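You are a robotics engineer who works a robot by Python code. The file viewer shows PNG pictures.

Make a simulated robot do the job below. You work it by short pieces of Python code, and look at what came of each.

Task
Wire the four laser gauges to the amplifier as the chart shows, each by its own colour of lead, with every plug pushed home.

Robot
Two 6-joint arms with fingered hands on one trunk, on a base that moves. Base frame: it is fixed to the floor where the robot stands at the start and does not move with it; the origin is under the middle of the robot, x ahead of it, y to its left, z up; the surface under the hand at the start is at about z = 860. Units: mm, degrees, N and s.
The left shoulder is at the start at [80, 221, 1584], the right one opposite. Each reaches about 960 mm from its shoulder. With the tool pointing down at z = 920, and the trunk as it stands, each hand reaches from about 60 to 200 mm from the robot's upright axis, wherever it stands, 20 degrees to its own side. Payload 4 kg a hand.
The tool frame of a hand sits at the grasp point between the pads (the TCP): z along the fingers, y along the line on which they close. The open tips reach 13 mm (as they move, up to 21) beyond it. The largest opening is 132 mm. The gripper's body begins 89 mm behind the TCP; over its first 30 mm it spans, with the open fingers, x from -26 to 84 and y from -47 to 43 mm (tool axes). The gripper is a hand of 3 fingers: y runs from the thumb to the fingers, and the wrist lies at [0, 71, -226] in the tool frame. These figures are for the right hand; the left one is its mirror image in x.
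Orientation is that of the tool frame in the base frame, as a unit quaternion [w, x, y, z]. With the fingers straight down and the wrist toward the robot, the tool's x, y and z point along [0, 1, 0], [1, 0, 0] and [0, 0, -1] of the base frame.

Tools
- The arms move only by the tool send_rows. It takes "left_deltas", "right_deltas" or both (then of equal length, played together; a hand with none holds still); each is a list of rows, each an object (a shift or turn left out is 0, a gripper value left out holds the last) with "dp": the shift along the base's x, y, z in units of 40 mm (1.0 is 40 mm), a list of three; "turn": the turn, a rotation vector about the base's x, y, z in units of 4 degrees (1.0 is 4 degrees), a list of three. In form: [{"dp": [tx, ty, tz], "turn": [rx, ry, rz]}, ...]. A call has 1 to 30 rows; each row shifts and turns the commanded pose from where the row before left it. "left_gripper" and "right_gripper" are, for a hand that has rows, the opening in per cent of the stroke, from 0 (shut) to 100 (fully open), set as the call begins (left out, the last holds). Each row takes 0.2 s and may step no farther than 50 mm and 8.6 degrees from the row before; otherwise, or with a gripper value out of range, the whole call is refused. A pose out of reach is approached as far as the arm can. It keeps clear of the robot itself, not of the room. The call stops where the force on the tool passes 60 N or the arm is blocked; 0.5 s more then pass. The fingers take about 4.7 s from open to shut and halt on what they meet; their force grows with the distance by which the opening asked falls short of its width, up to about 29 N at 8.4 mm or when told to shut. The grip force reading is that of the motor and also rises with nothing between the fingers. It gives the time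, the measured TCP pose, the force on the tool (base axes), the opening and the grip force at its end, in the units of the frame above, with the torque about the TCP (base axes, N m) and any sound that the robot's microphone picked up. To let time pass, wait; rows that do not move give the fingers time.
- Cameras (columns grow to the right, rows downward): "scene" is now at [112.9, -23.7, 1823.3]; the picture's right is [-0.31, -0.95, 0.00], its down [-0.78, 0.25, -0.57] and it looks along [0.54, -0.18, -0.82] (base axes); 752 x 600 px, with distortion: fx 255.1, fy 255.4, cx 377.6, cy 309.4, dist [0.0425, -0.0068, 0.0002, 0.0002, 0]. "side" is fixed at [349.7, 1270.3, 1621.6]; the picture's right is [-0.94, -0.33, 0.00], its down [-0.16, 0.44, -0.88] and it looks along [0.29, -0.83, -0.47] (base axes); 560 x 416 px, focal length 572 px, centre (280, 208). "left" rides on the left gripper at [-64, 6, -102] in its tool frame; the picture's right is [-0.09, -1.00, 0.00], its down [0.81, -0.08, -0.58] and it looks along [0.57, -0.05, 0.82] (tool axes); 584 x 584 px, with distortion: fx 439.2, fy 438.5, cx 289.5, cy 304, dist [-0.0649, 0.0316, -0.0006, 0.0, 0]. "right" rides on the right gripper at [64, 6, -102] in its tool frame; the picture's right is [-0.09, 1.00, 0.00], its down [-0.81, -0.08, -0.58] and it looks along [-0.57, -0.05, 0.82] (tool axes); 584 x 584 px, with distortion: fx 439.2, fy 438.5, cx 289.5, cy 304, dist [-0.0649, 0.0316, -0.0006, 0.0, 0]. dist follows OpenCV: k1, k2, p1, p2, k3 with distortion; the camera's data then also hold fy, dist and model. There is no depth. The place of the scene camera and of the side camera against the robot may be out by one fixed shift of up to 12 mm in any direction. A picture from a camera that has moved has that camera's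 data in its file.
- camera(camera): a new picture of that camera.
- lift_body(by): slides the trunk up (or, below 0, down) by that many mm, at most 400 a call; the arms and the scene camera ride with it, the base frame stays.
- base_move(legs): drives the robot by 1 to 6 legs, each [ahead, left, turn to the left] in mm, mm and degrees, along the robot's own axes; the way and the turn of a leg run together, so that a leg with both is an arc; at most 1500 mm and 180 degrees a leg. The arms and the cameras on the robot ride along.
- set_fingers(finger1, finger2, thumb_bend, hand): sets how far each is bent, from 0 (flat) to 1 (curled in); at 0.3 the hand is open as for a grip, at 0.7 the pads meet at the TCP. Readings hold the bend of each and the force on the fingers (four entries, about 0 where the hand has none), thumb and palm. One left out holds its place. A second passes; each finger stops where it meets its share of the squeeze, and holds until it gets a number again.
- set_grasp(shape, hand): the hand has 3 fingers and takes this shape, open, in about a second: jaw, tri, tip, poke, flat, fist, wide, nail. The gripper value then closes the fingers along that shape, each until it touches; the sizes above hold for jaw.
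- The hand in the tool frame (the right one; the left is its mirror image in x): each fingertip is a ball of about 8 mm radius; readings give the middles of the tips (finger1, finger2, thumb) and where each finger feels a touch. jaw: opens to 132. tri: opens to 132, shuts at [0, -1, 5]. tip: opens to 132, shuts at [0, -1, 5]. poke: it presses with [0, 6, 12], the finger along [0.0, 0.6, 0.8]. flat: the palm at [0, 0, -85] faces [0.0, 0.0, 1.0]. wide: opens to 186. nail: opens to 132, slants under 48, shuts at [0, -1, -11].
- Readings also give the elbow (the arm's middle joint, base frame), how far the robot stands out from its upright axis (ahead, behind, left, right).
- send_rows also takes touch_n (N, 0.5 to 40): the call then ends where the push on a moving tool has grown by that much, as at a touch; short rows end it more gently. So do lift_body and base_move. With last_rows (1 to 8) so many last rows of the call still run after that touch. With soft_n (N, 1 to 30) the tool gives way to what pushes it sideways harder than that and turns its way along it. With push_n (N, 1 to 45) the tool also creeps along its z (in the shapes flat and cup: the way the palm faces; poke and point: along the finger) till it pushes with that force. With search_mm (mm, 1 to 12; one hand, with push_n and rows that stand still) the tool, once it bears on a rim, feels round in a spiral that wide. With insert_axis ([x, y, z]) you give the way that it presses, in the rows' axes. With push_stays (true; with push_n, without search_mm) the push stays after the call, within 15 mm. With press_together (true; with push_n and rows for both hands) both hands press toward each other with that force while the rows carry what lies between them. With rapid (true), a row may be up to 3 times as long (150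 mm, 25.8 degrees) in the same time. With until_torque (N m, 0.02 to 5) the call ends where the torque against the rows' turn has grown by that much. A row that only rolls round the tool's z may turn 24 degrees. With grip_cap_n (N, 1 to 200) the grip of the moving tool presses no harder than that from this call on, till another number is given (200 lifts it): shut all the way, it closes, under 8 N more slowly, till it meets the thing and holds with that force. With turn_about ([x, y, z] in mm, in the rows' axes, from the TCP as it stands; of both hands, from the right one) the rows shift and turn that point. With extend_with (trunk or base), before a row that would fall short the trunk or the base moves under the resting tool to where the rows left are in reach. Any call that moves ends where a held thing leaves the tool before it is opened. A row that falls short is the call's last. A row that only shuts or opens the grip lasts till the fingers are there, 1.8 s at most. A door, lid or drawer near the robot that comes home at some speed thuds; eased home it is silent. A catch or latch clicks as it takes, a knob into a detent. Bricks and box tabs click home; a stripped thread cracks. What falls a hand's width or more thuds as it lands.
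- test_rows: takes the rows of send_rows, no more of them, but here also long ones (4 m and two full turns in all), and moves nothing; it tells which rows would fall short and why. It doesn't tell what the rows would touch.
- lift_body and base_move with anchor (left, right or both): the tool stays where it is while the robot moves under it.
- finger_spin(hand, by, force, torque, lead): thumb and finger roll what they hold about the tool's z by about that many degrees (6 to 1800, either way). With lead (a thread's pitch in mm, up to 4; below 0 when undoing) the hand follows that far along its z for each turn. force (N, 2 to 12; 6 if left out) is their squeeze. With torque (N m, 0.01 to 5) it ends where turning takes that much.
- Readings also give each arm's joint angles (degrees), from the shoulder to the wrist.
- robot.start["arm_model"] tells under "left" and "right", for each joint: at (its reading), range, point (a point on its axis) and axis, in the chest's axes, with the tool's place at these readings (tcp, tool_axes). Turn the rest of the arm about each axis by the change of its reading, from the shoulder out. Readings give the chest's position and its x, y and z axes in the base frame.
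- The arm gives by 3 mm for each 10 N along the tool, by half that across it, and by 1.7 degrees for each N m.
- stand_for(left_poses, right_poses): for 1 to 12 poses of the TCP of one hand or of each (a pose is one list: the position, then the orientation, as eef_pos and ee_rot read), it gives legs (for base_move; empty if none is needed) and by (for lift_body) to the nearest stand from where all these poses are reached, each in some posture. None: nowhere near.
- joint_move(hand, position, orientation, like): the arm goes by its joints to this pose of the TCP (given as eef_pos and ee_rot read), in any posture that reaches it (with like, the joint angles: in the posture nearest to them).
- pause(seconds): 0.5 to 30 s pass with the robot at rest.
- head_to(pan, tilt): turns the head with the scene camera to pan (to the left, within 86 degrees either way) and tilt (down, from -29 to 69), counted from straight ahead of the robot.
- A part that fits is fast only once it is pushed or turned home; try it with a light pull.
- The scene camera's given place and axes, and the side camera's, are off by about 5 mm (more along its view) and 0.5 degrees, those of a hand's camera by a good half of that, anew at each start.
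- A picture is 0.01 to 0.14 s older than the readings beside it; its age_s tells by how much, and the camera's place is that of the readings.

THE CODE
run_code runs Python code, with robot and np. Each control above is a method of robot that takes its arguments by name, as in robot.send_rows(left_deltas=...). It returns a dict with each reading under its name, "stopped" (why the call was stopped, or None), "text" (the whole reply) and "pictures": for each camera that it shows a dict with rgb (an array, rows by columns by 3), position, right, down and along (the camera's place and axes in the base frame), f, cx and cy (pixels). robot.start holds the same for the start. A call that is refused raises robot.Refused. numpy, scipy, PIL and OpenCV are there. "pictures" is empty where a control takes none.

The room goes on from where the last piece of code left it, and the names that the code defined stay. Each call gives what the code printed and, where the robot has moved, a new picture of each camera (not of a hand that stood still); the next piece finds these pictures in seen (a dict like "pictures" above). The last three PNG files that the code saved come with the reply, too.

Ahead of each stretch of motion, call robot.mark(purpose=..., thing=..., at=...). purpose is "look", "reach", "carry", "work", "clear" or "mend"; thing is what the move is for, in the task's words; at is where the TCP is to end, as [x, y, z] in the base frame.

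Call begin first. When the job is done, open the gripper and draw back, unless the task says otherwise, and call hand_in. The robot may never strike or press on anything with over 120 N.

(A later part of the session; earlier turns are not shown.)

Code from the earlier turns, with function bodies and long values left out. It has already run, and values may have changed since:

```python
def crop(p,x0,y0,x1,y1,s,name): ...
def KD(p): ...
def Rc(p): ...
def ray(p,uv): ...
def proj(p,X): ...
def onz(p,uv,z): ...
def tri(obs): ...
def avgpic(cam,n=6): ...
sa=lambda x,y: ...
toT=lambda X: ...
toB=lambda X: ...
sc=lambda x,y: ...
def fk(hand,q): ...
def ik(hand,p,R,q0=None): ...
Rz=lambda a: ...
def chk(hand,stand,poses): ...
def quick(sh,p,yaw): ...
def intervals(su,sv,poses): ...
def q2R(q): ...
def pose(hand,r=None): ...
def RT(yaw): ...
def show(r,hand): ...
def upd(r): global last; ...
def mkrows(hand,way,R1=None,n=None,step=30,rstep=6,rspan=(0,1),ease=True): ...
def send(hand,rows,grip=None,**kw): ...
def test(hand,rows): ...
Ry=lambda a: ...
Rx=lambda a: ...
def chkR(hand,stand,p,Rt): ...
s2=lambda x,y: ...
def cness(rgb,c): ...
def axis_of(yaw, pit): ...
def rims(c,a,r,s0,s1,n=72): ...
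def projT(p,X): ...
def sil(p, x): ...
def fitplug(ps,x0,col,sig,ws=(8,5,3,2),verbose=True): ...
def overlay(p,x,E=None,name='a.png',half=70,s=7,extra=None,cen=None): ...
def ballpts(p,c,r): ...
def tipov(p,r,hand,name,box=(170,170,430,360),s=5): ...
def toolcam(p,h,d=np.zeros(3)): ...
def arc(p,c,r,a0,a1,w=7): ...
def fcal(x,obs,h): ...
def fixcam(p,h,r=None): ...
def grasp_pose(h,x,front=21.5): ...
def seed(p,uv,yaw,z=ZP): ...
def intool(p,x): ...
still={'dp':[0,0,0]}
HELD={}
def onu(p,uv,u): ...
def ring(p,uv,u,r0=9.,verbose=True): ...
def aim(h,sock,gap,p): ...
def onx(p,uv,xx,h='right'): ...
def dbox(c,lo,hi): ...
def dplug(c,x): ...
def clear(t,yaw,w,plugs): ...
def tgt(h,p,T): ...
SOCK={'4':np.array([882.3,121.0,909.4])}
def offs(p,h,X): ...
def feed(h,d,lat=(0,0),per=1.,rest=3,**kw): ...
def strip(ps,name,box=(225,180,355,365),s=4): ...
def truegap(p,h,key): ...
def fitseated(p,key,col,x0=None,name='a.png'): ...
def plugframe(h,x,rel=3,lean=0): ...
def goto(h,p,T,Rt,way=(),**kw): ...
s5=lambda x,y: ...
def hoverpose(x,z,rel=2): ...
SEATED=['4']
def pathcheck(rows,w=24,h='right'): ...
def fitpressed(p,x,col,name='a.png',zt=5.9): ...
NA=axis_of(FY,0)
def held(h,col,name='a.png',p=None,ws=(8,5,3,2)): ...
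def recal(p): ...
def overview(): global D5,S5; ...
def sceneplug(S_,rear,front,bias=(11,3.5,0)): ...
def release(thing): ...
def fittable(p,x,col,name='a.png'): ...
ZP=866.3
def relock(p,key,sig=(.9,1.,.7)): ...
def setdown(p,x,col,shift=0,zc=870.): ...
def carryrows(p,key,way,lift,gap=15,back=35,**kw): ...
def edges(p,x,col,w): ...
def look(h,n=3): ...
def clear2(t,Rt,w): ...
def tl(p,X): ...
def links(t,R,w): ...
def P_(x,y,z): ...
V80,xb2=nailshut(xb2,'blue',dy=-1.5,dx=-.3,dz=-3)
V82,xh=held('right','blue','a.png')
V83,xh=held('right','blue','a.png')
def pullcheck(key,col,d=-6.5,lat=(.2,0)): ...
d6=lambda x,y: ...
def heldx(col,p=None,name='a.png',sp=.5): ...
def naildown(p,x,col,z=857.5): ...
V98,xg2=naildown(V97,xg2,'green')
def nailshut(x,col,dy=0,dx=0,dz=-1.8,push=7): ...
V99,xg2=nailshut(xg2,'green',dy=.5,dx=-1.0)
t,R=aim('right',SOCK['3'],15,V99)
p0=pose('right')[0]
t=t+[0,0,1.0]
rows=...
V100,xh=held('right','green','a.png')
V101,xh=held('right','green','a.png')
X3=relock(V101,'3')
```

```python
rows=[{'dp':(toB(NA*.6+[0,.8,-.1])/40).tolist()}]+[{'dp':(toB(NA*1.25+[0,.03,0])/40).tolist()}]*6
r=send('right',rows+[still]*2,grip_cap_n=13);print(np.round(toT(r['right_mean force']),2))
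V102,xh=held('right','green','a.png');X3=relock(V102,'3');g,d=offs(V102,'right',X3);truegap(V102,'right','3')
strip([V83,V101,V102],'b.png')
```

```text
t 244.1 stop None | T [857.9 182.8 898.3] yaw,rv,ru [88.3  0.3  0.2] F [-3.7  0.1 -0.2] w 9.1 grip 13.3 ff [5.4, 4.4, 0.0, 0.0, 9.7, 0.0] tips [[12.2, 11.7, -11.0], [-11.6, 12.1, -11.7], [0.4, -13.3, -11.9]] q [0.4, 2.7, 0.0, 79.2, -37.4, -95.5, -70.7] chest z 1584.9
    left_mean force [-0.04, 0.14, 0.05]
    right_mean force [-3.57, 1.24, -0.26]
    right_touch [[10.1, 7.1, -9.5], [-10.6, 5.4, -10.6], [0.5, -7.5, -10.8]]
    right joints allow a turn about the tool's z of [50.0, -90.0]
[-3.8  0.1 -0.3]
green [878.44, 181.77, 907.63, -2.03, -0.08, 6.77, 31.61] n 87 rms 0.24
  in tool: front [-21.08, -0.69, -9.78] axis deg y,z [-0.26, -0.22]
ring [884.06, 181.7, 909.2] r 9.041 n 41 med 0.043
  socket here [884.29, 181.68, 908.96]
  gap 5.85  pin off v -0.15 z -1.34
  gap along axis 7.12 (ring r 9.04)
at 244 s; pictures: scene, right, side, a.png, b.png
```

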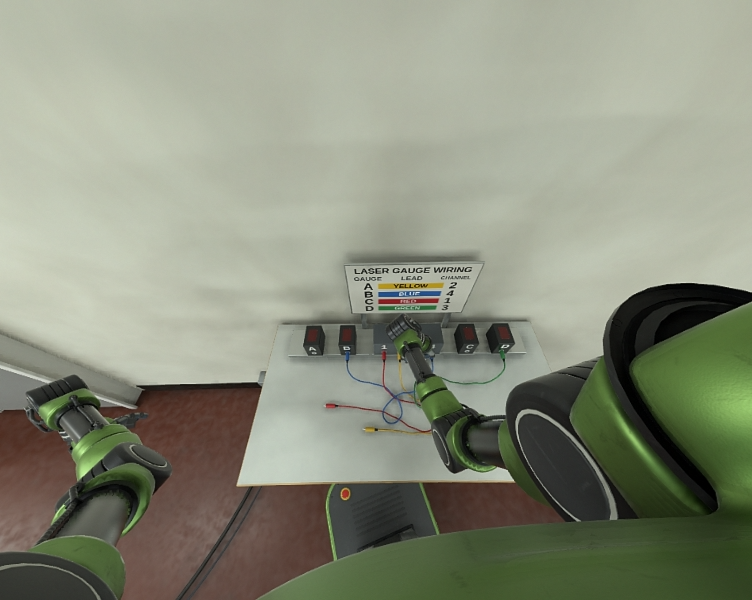

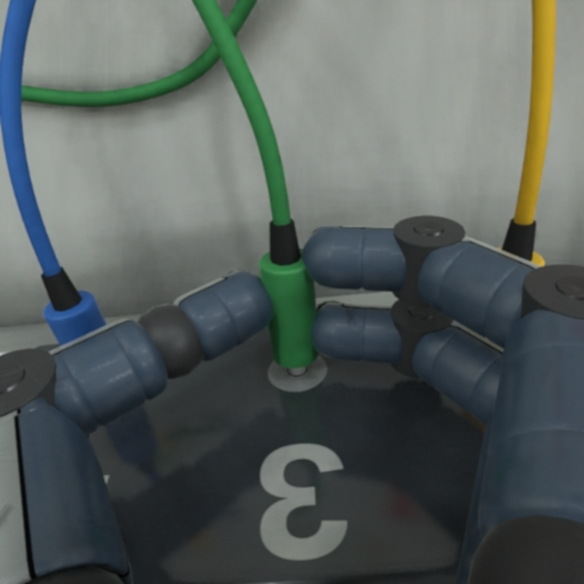

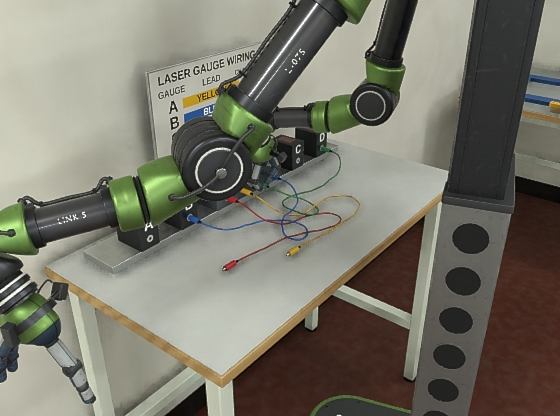

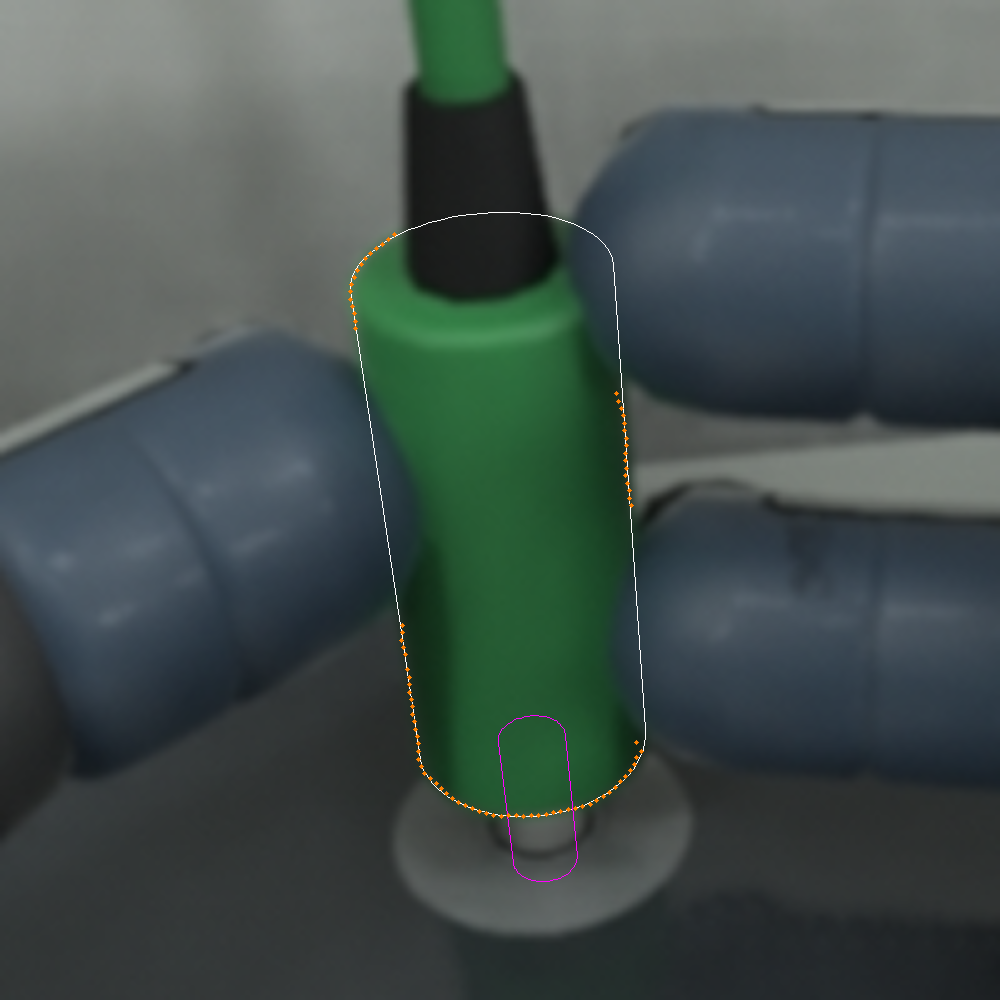

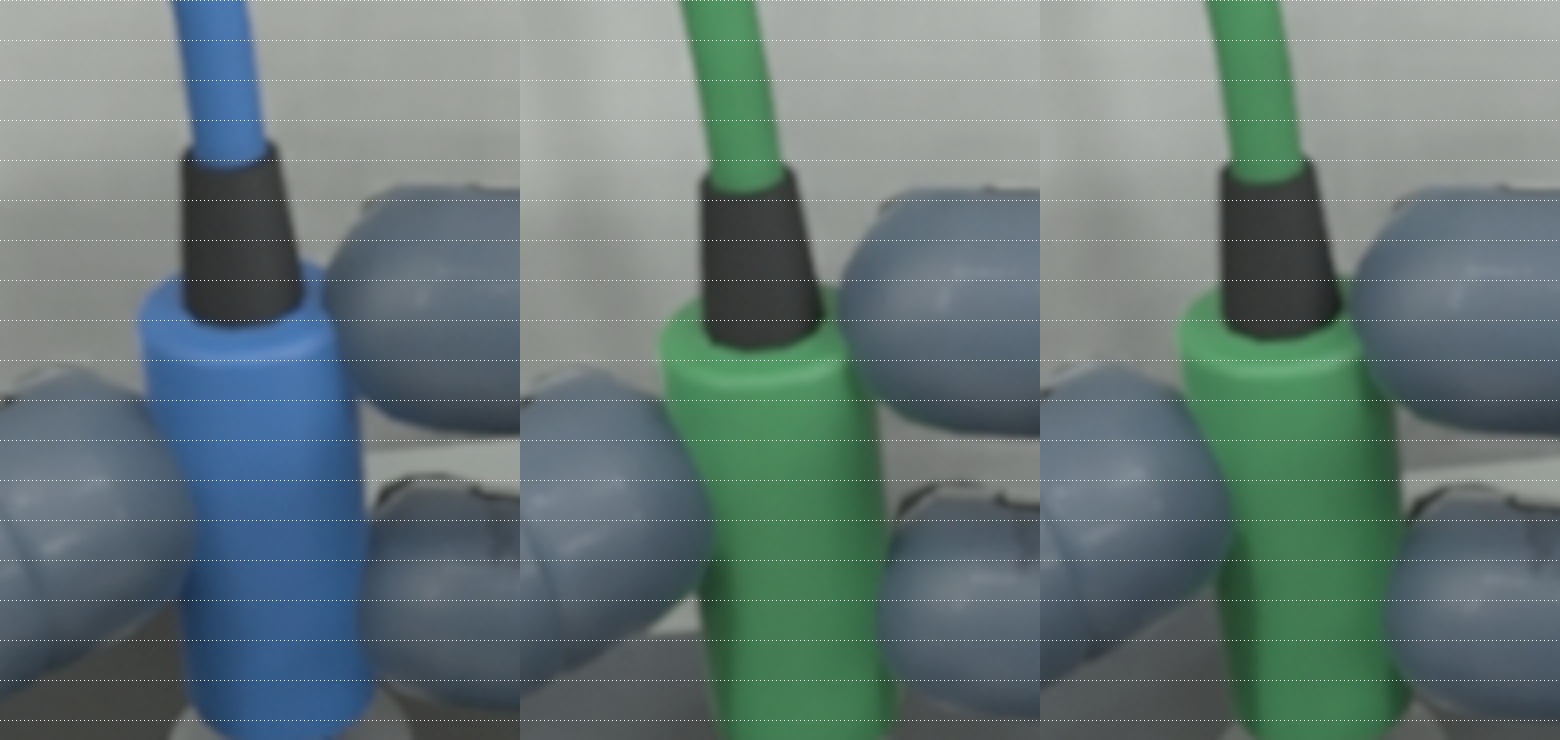

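```python
rows=[{'dp':(toB(NA*.5+[0,.1,-.9])/40).tolist()}]+[{'dp':(toB(NA*1.4)/40).tolist()}]*2
r=send('right',rows+[still]*2,grip_cap_n=15);print(np.round(toT(r['right_mean force']),2))
V103,xh=held('right','green','a.png');X3=relock(V103,'3');g,d=offs(V103,'right',X3);truegap(V103,'right','3')
xs,X3=fitseated(V103,'3','green',xh,name=None)
strip([V101,V102,V103],'b.png')
```

```text
t 245.2 stop None | T [859.8 183.2 897.9] yaw,rv,ru [88.3  0.3  0.2] F [-8.6  0.4  0.6] w 9.1 grip 15.0 ff [6.6, 6.2, 0.0, 0.0, 12.8, 0.0] tips [[12.2, 11.7, -11.0], [-11.6, 12.1, -11.7], [0.8, -13.0, -12.8]] q [0.5, 3.2, 0.0, 78.4, -37.4, -95.2, -70.6] chest z 1584.5
    left_mean force [-0.3, -0.18, 0.36]
    right_mean force [-7.16, 2.5, 0.65]
    right_touch [[10.8, 7.3, -10.7], [-10.5, 5.8, -10.8], [0.1, -6.7, -10.3]]
    right joints allow a turn about the tool's z of [50.0, -90.0]
[-7.6  0.2  0.7]
green [880.65, 181.52, 906.77, -2.42, -0.12, 6.8, 31.92] n 86 rms 0.22
  in tool: front [-21.27, -0.87, -9.78] axis deg y,z [-0.68, -0.23]
ring [884.06, 181.43, 908.7] r 9.119 n 34 med 0.031
  socket here [883.83, 181.45, 908.94]
  gap 3.18  pin off v -0.18 z -2.19
  gap along axis 5.20 (ring r 9.12)
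ring [884.06, 181.43, 908.7] r 9.119 n 34 med 0.031
  socket here [883.83, 181.45, 908.94]
  seated: gap 5.42 yaw -2.7 pitch -2.5 dv 0.00 r 6.56 L 31.65 n 86
  in tool: front [-19.02, -0.75, -12.17] axis deg y,z [-0.93, 2.12]
at 245 s; pictures: scene, side, a.png, b.png
```

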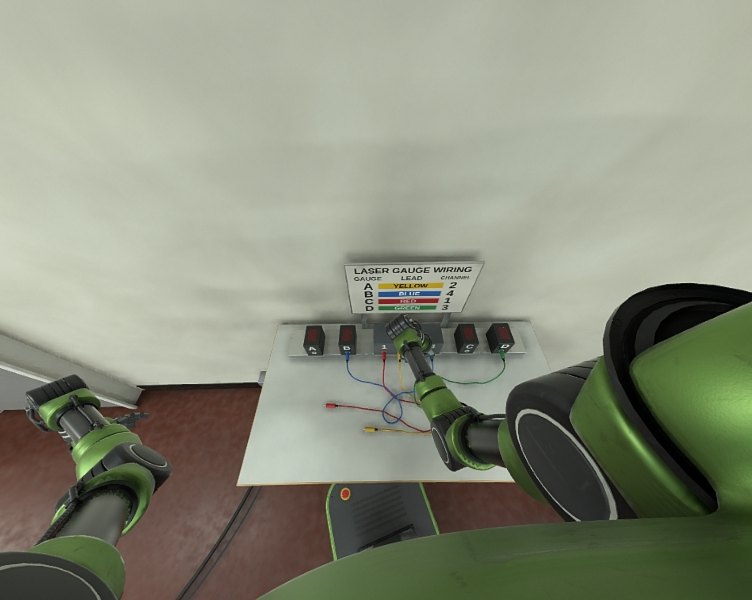

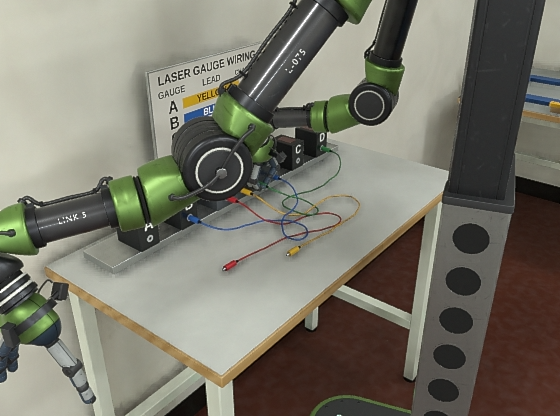

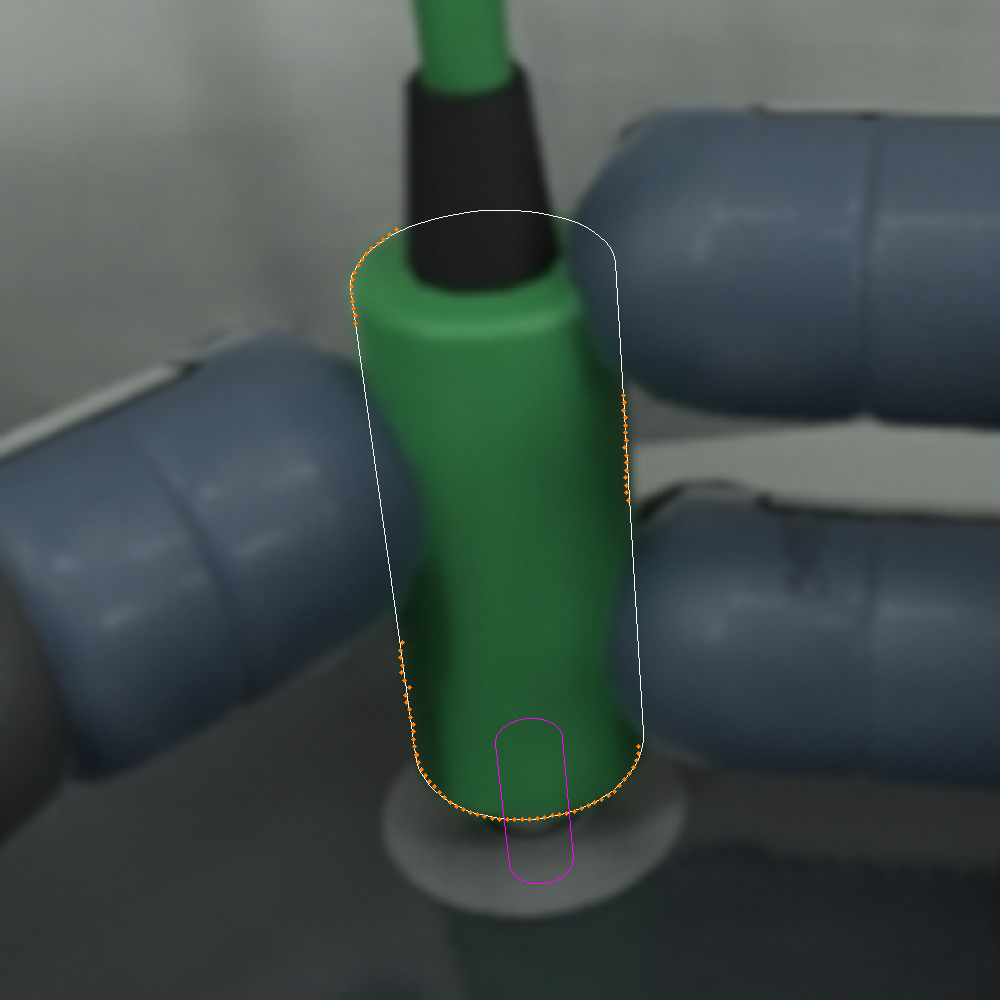

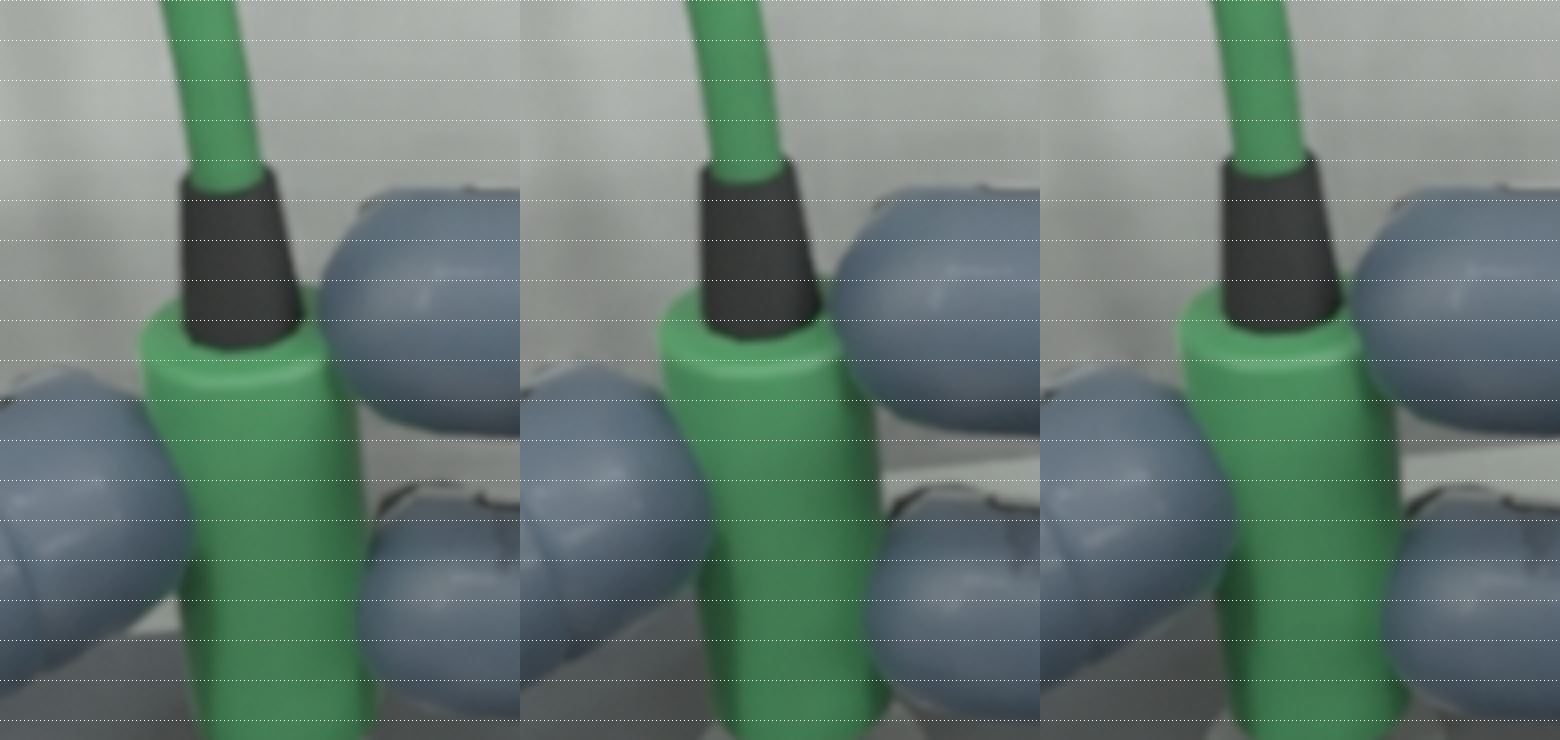

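```python
r=feed('right',6,lat=(-.1,0),per=1.5,rest=2,grip_cap_n=18)
V104=look('right');xs,X3=fitseated(V104,'3','green')
strip([V102,V103,V104],'b.png')
if 'snap' in str(r.get('heard')): V105=pullcheck('3','green',d=-6.8,lat=(0,-.2))
```

```text
t 246.6 stop None | T [865.  183.7 896.7] yaw,rv,ru [88.3  0.1  0.2] F [-8.6  0.5  0.6] w 9.4 grip 17.9 ff [8.6, 9.6, 0.0, 0.1, 16.8, 0.0] tips [[12.2, 11.7, -11.0], [-11.6, 12.1, -11.7], [0.5, -12.5, -12.8]] q [0.7, 3.9, 0.0, 77.5, -37.6, -94.7, -70.7] chest z 1584.5
    left_mean force [0.14, 0.14, -0.02]
    right_mean force [-9.41, 3.33, 2.0]
    right_touch [[10.6, 7.3, -9.6], [-10.0, 6.8, -10.5], [-0.1, -6.2, -11.7]]
    right joints allow a turn about the tool's z of [50.0, -90.0]
    heard snap
  mean F (bench) [-9.98, 0.26, 2.0]
ring [884.06, 182.84, 908.86] r 9.131 n 32 med 0.005
  socket here [883.89, 182.86, 909.05]
  seated: gap 0.86 yaw -2.2 pitch -1.6 dv 0.03 r 6.55 L 31.65 n 80
  in tool: front [-18.99, -0.41, -12.76] axis deg y,z [-0.52, 1.36]
t 247.7 stop None | T [862.8 183.3 897.8] yaw,rv,ru [88.4 -0.1  0.1] F [ 4.1 -1.3 -0.3] w 9.4 grip 17.5 ff [7.7, 7.9, 0.1, 0.0, 16.1, 0.1] tips [[12.2, 11.7, -11.0], [-11.6, 12.1, -11.7], [0.5, -12.5, -12.8]] q [0.4, 3.2, 0.0, 78.5, -37.7, -94.9, -70.6] chest z 1583.8
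    left_mean force [-0.55, 0.2, 0.07]
    right_mean force [3.24, -2.07, -0.02]
    right_touch [[10.3, 7.1, -10.2], [-11.0, 7.5, -10.9], [-0.3, -6.7, -11.0]]
    right joints allow a turn about the tool's z of [50.0, -90.0]
  mean F (bench) [3.72, -0.97, -0.02]
ring [884.06, 182.18, 908.32] r 9.199 n 33 med 0.007
  socket here [883.45, 182.24, 908.99]
  seated: gap 0.63 yaw -2.4 pitch -1.2 dv 0.04 r 6.58 L 31.65 n 79
  in tool: front [-20.26, -0.56, -11.93] axis deg y,z [-0.82, 1.16]
t 249.9 stop None | T [862.7 183.4 898.2] yaw,rv,ru [88.4 -0.1  0.1] F [0.4 0.2 0.1] w 21.5 grip 0.1 ff [0.0, 0.0, 0.0, 0.0, 0.0, 0.0] tips [[11.6, 18.7, -11.0], [-12.0, 18.1, -10.1], [-0.7, -20.1, -11.6]] q [0.4, 3.4, 0.0, 78.3, -37.7, -94.9, -70.7] chest z 1583.0
    left_mean force [0.12, 0.1, 0.08]
    right_mean force [0.62, -0.57, 0.01]
    right joints allow a turn about the tool's z of [50.0, -90.0]
ring [884.06, 182.13, 908.46] r 9.152 n 37 med 0.043
  socket here [883.65, 182.17, 908.91]
  seated: gap 0.92 yaw -2.2 pitch -1.9 dv 0.07 r 6.72 L 31.64 n 186
  in tool: front [-20.31, -0.71, -11.47] axis deg y,z [-0.62, 1.84]
at 250 s; pictures: scene, right, side, c.png, a.png, b.png
```

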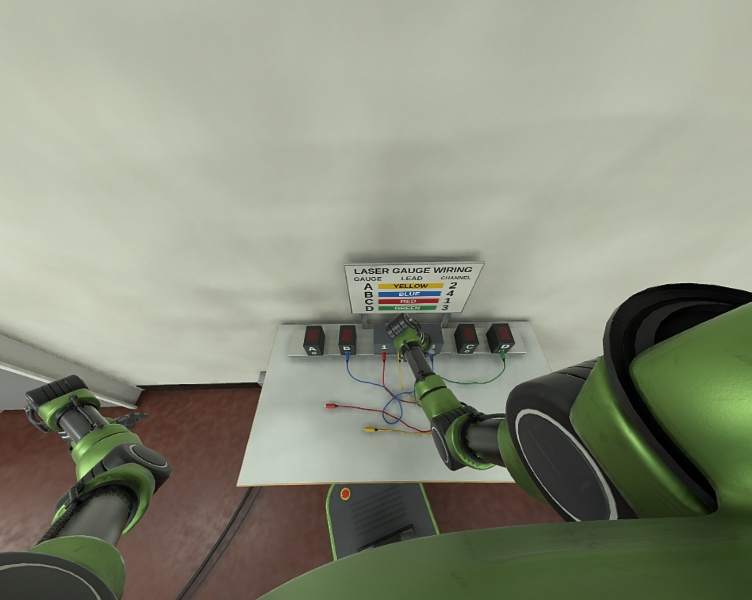

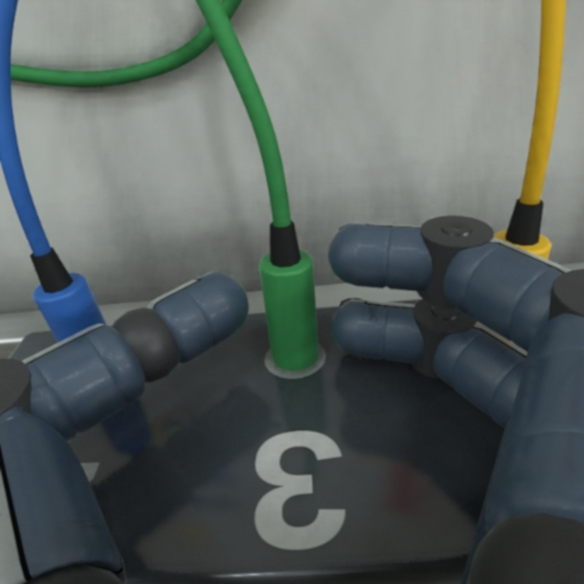

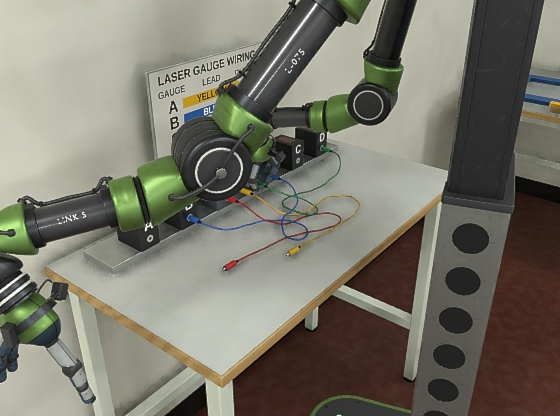

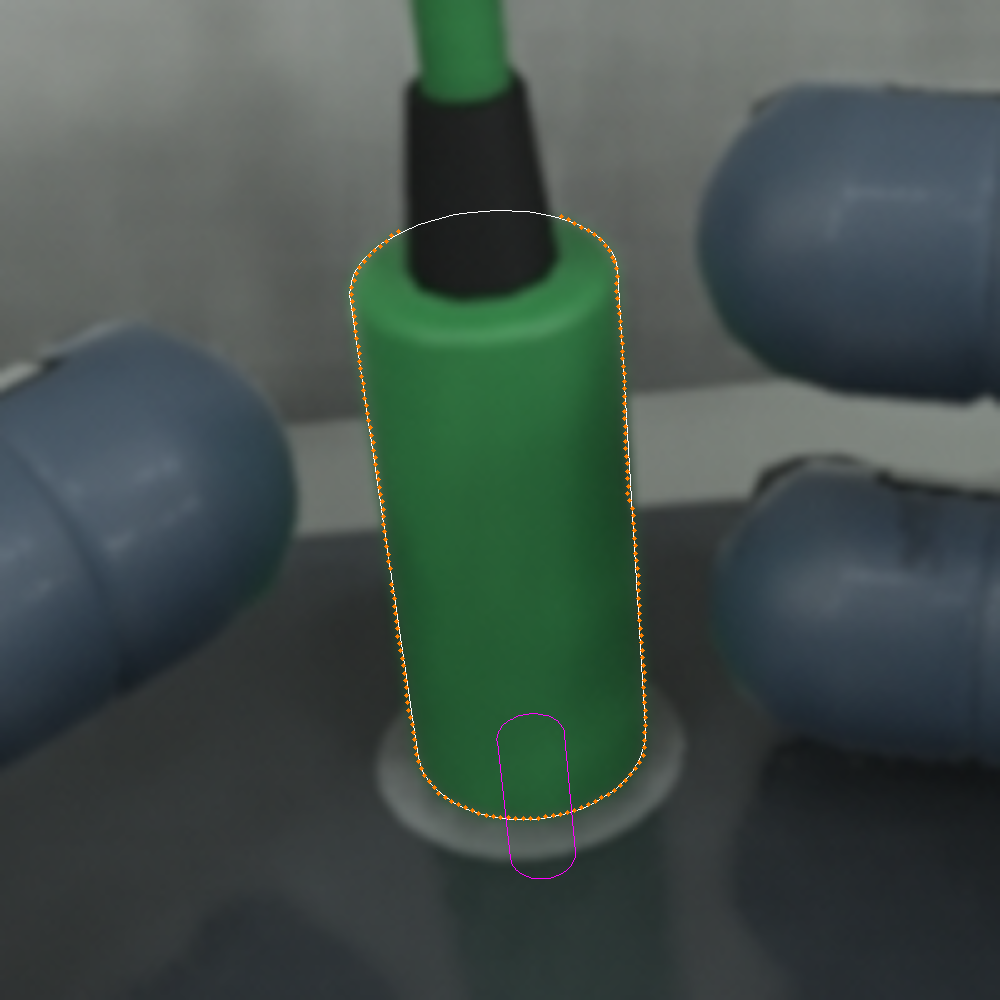

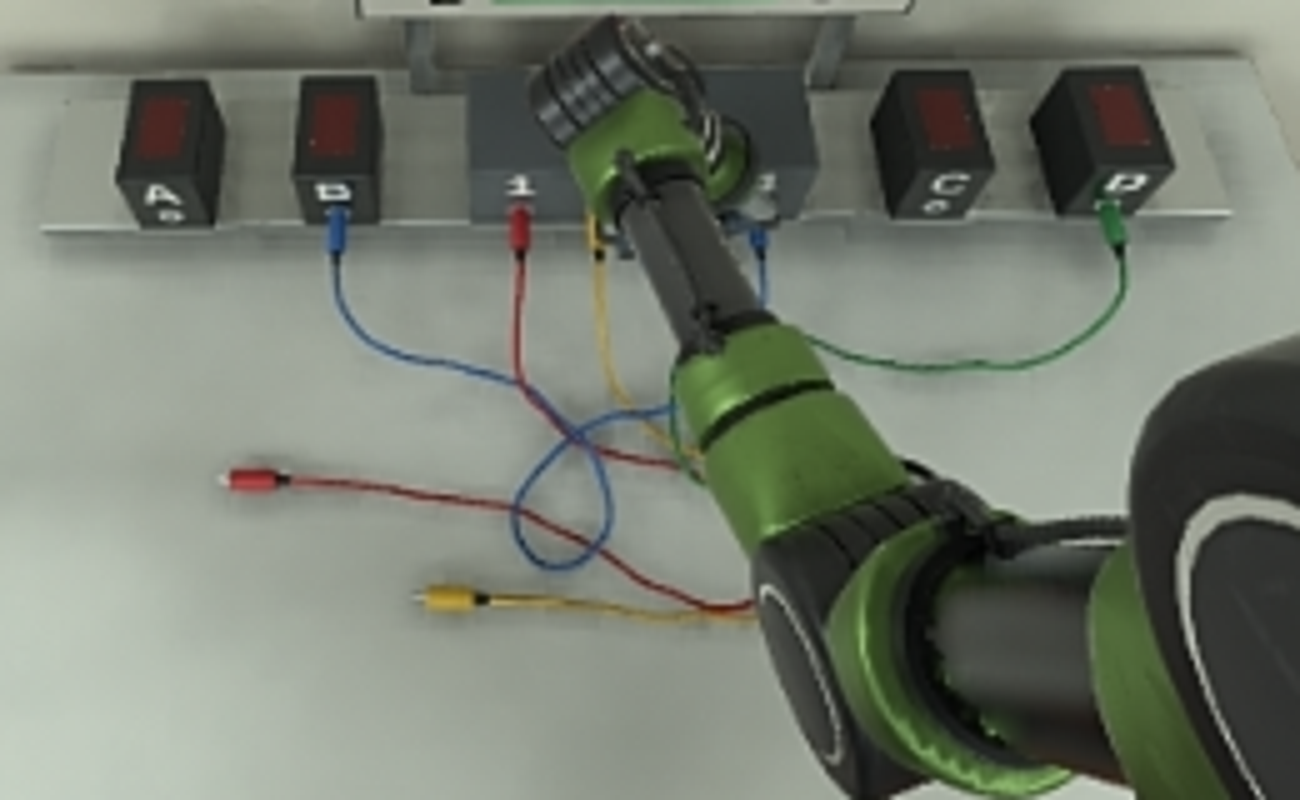

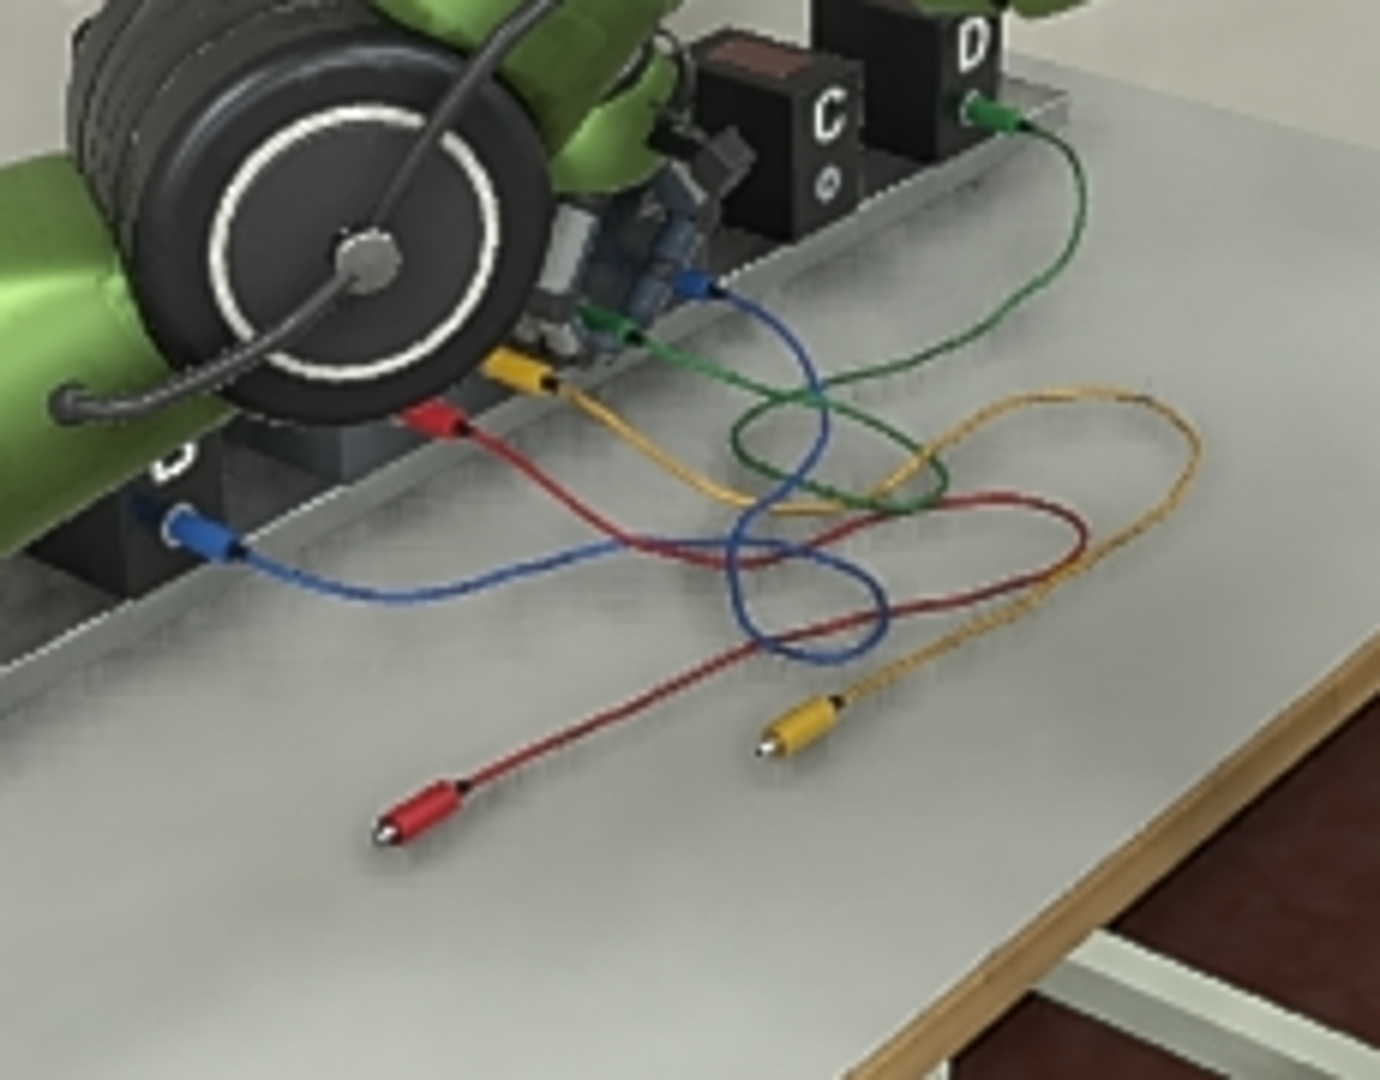

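```python
print(SEATED)
xr2=sceneplug(S5,(277,479),(229,480),bias=(5,3,0));xr2[2]=ZP
g,yaw=hoverpose(xr2,880,rel=0);p0=pose('right')[0]
rows=mkrows('right',[p0+toB([-14,0,38]),toB([785,290,942]),toB([g[0]+8,g[1]-25,912]),toB(g)],RT(yaw),rspan=(.13,.93),n=21)
print(g,yaw,max(np.linalg.norm(r_['turn'])*4 for r_ in rows),max(np.linalg.norm(r_['dp'])*40 for r_ in rows));pathcheck(rows,22);test('right',rows+[{'dp':[0,0,-26/40]}])
```

```text
['4', 'D', '2', 'B', '1', '3']
[704.2 515.5 867.   89.9   0.    7.   32. ]
[704.1 494.1 880. ] 179.86545487748137 8.15899429381037 27.795106738578973
clear boxes [ -4  -1   3  11  23  39  47  54  60  64  68  72  80  88  92  98 104 108 111 113 114] 
 plugs [ 2  4 12 20 27 30 44 50 57 63 65 75 92 87 83 85 89 93 95 97 97]
every row is in reach
right fingertips at the last pose, as now bent (base frame): [[799.0, 247.0, 864.0], [807.0, 269.0, 864.0], [840.0, 246.0, 865.0]]
at 250 s; pictures: scene, side
```

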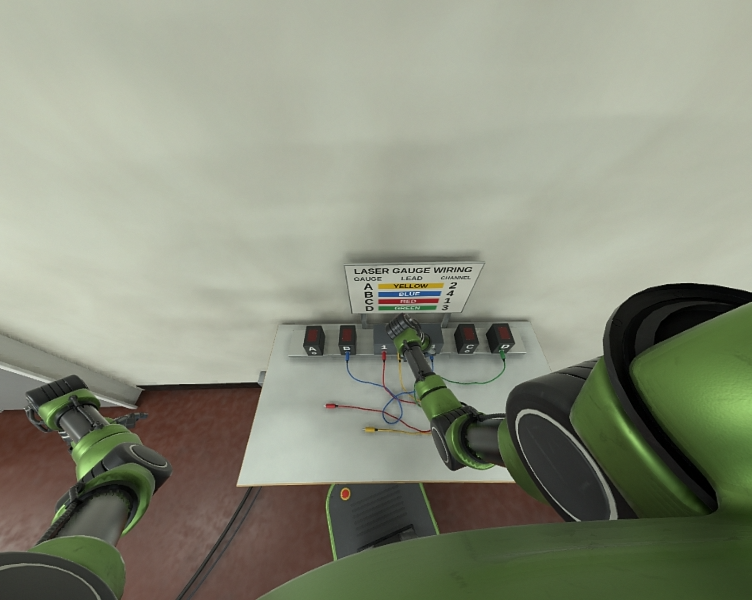

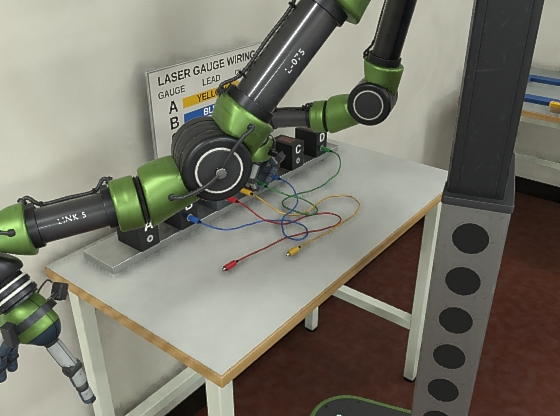

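```python
robot.mark(purpose='reach',thing='red plug',at=toB(hoverpose(xr2,857)[0]).tolist())
r=send('right',rows+[still])
V106=look('right');xr2=fittable(V106,xr2,'red','a.png')
```

```text
t 254.8 stop None | T [701.9 494.9 877.5] yaw,rv,ru [179.9  -0.1  -0.1] F [0.2 0.8 0.7] w 21.2 grip 0.1 ff [0.0, 0.0, 0.0, 0.0, 0.1, 0.0] tips [[11.6, 18.7, -11.0], [-12.0, 18.1, -10.1], [-0.7, -20.1, -11.6]] q [-51.0, 2.3, 0.0, 76.1, -40.6, -67.2, -99.4] chest z 1584.0
    right joints allow a turn about the tool's z of [290.0, -50.0]
red [705.15, 514.62, 866.3, 86.79, -0.0, 6.97, 31.58] n 167 rms 0.14
  in tool: front [-20.94, -3.63, 10.86] axis deg y,z [-3.17, -0.23]
at 255 s; pictures: scene, right, side, a.png
```

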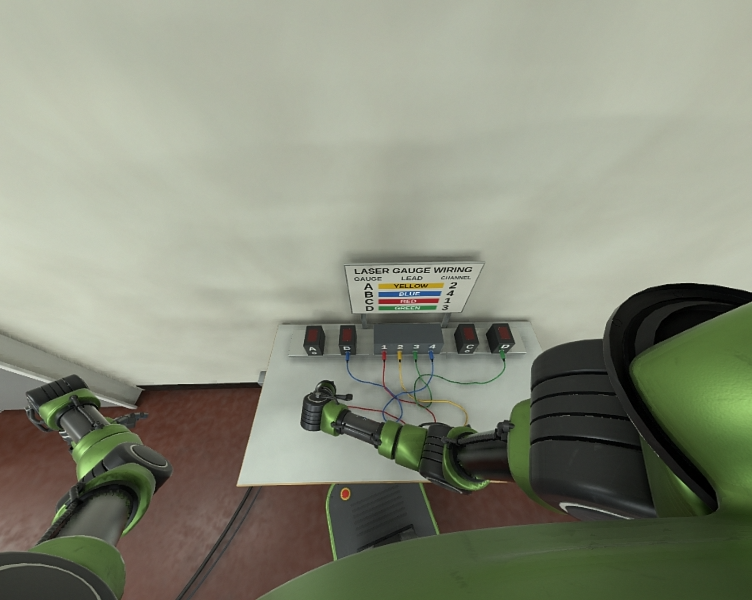

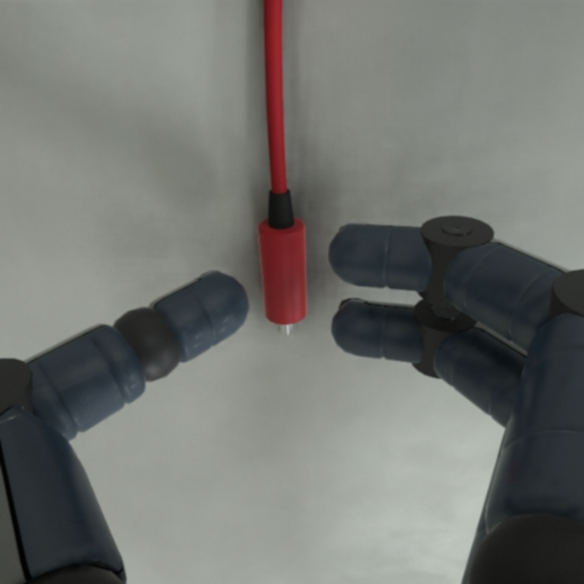

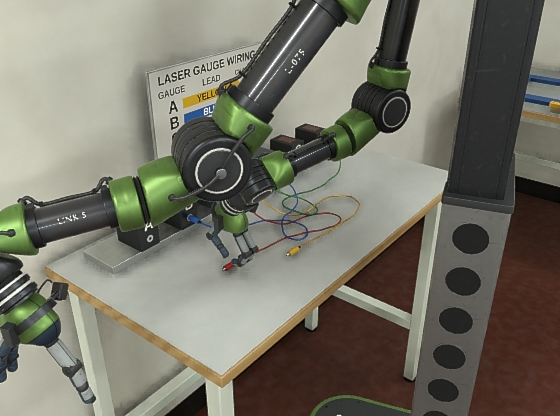

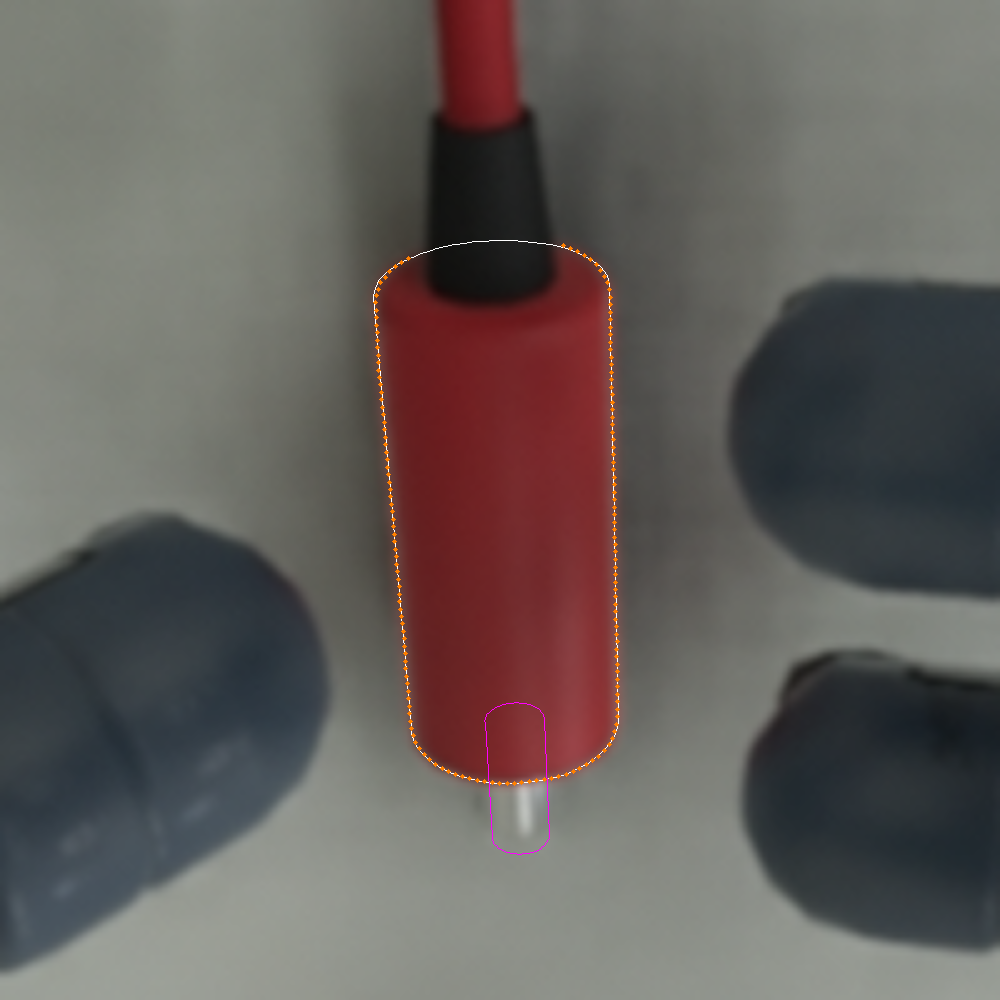

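```python
FR=21.0
V107,xr2=naildown(V106,xr2,'red',z=857.2)
strip([V98,V107],'b.png')
```

```text
t 256.5 stop None | T [705.3 494.6 860.6] yaw,rv,ru [176.9   0.   -0. ] F [ 0.3 -0.6  0.3] w 18.2 grip 0.1 ff [0.0, 0.1, 0.0, 0.0, 0.0, 0.0] tips [[12.2, 17.1, -10.6], [-12.3, 17.4, -11.2], [-0.4, -18.0, -11.9]] q [-50.6, 4.0, 0.0, 70.8, -41.7, -65.9, -94.6] chest z 1584.0
    right joints allow a turn about the tool's z of [290.0, -50.0]
red [704.52, 515.47, 866.3, 86.8, -0.0, 6.99, 31.79] n 154 rms 0.17
  in tool: front [-21.59, 0.83, -7.58] axis deg y,z [-0.13, -0.09]
at 257 s; pictures: scene, right, side, a.png, b.png
```

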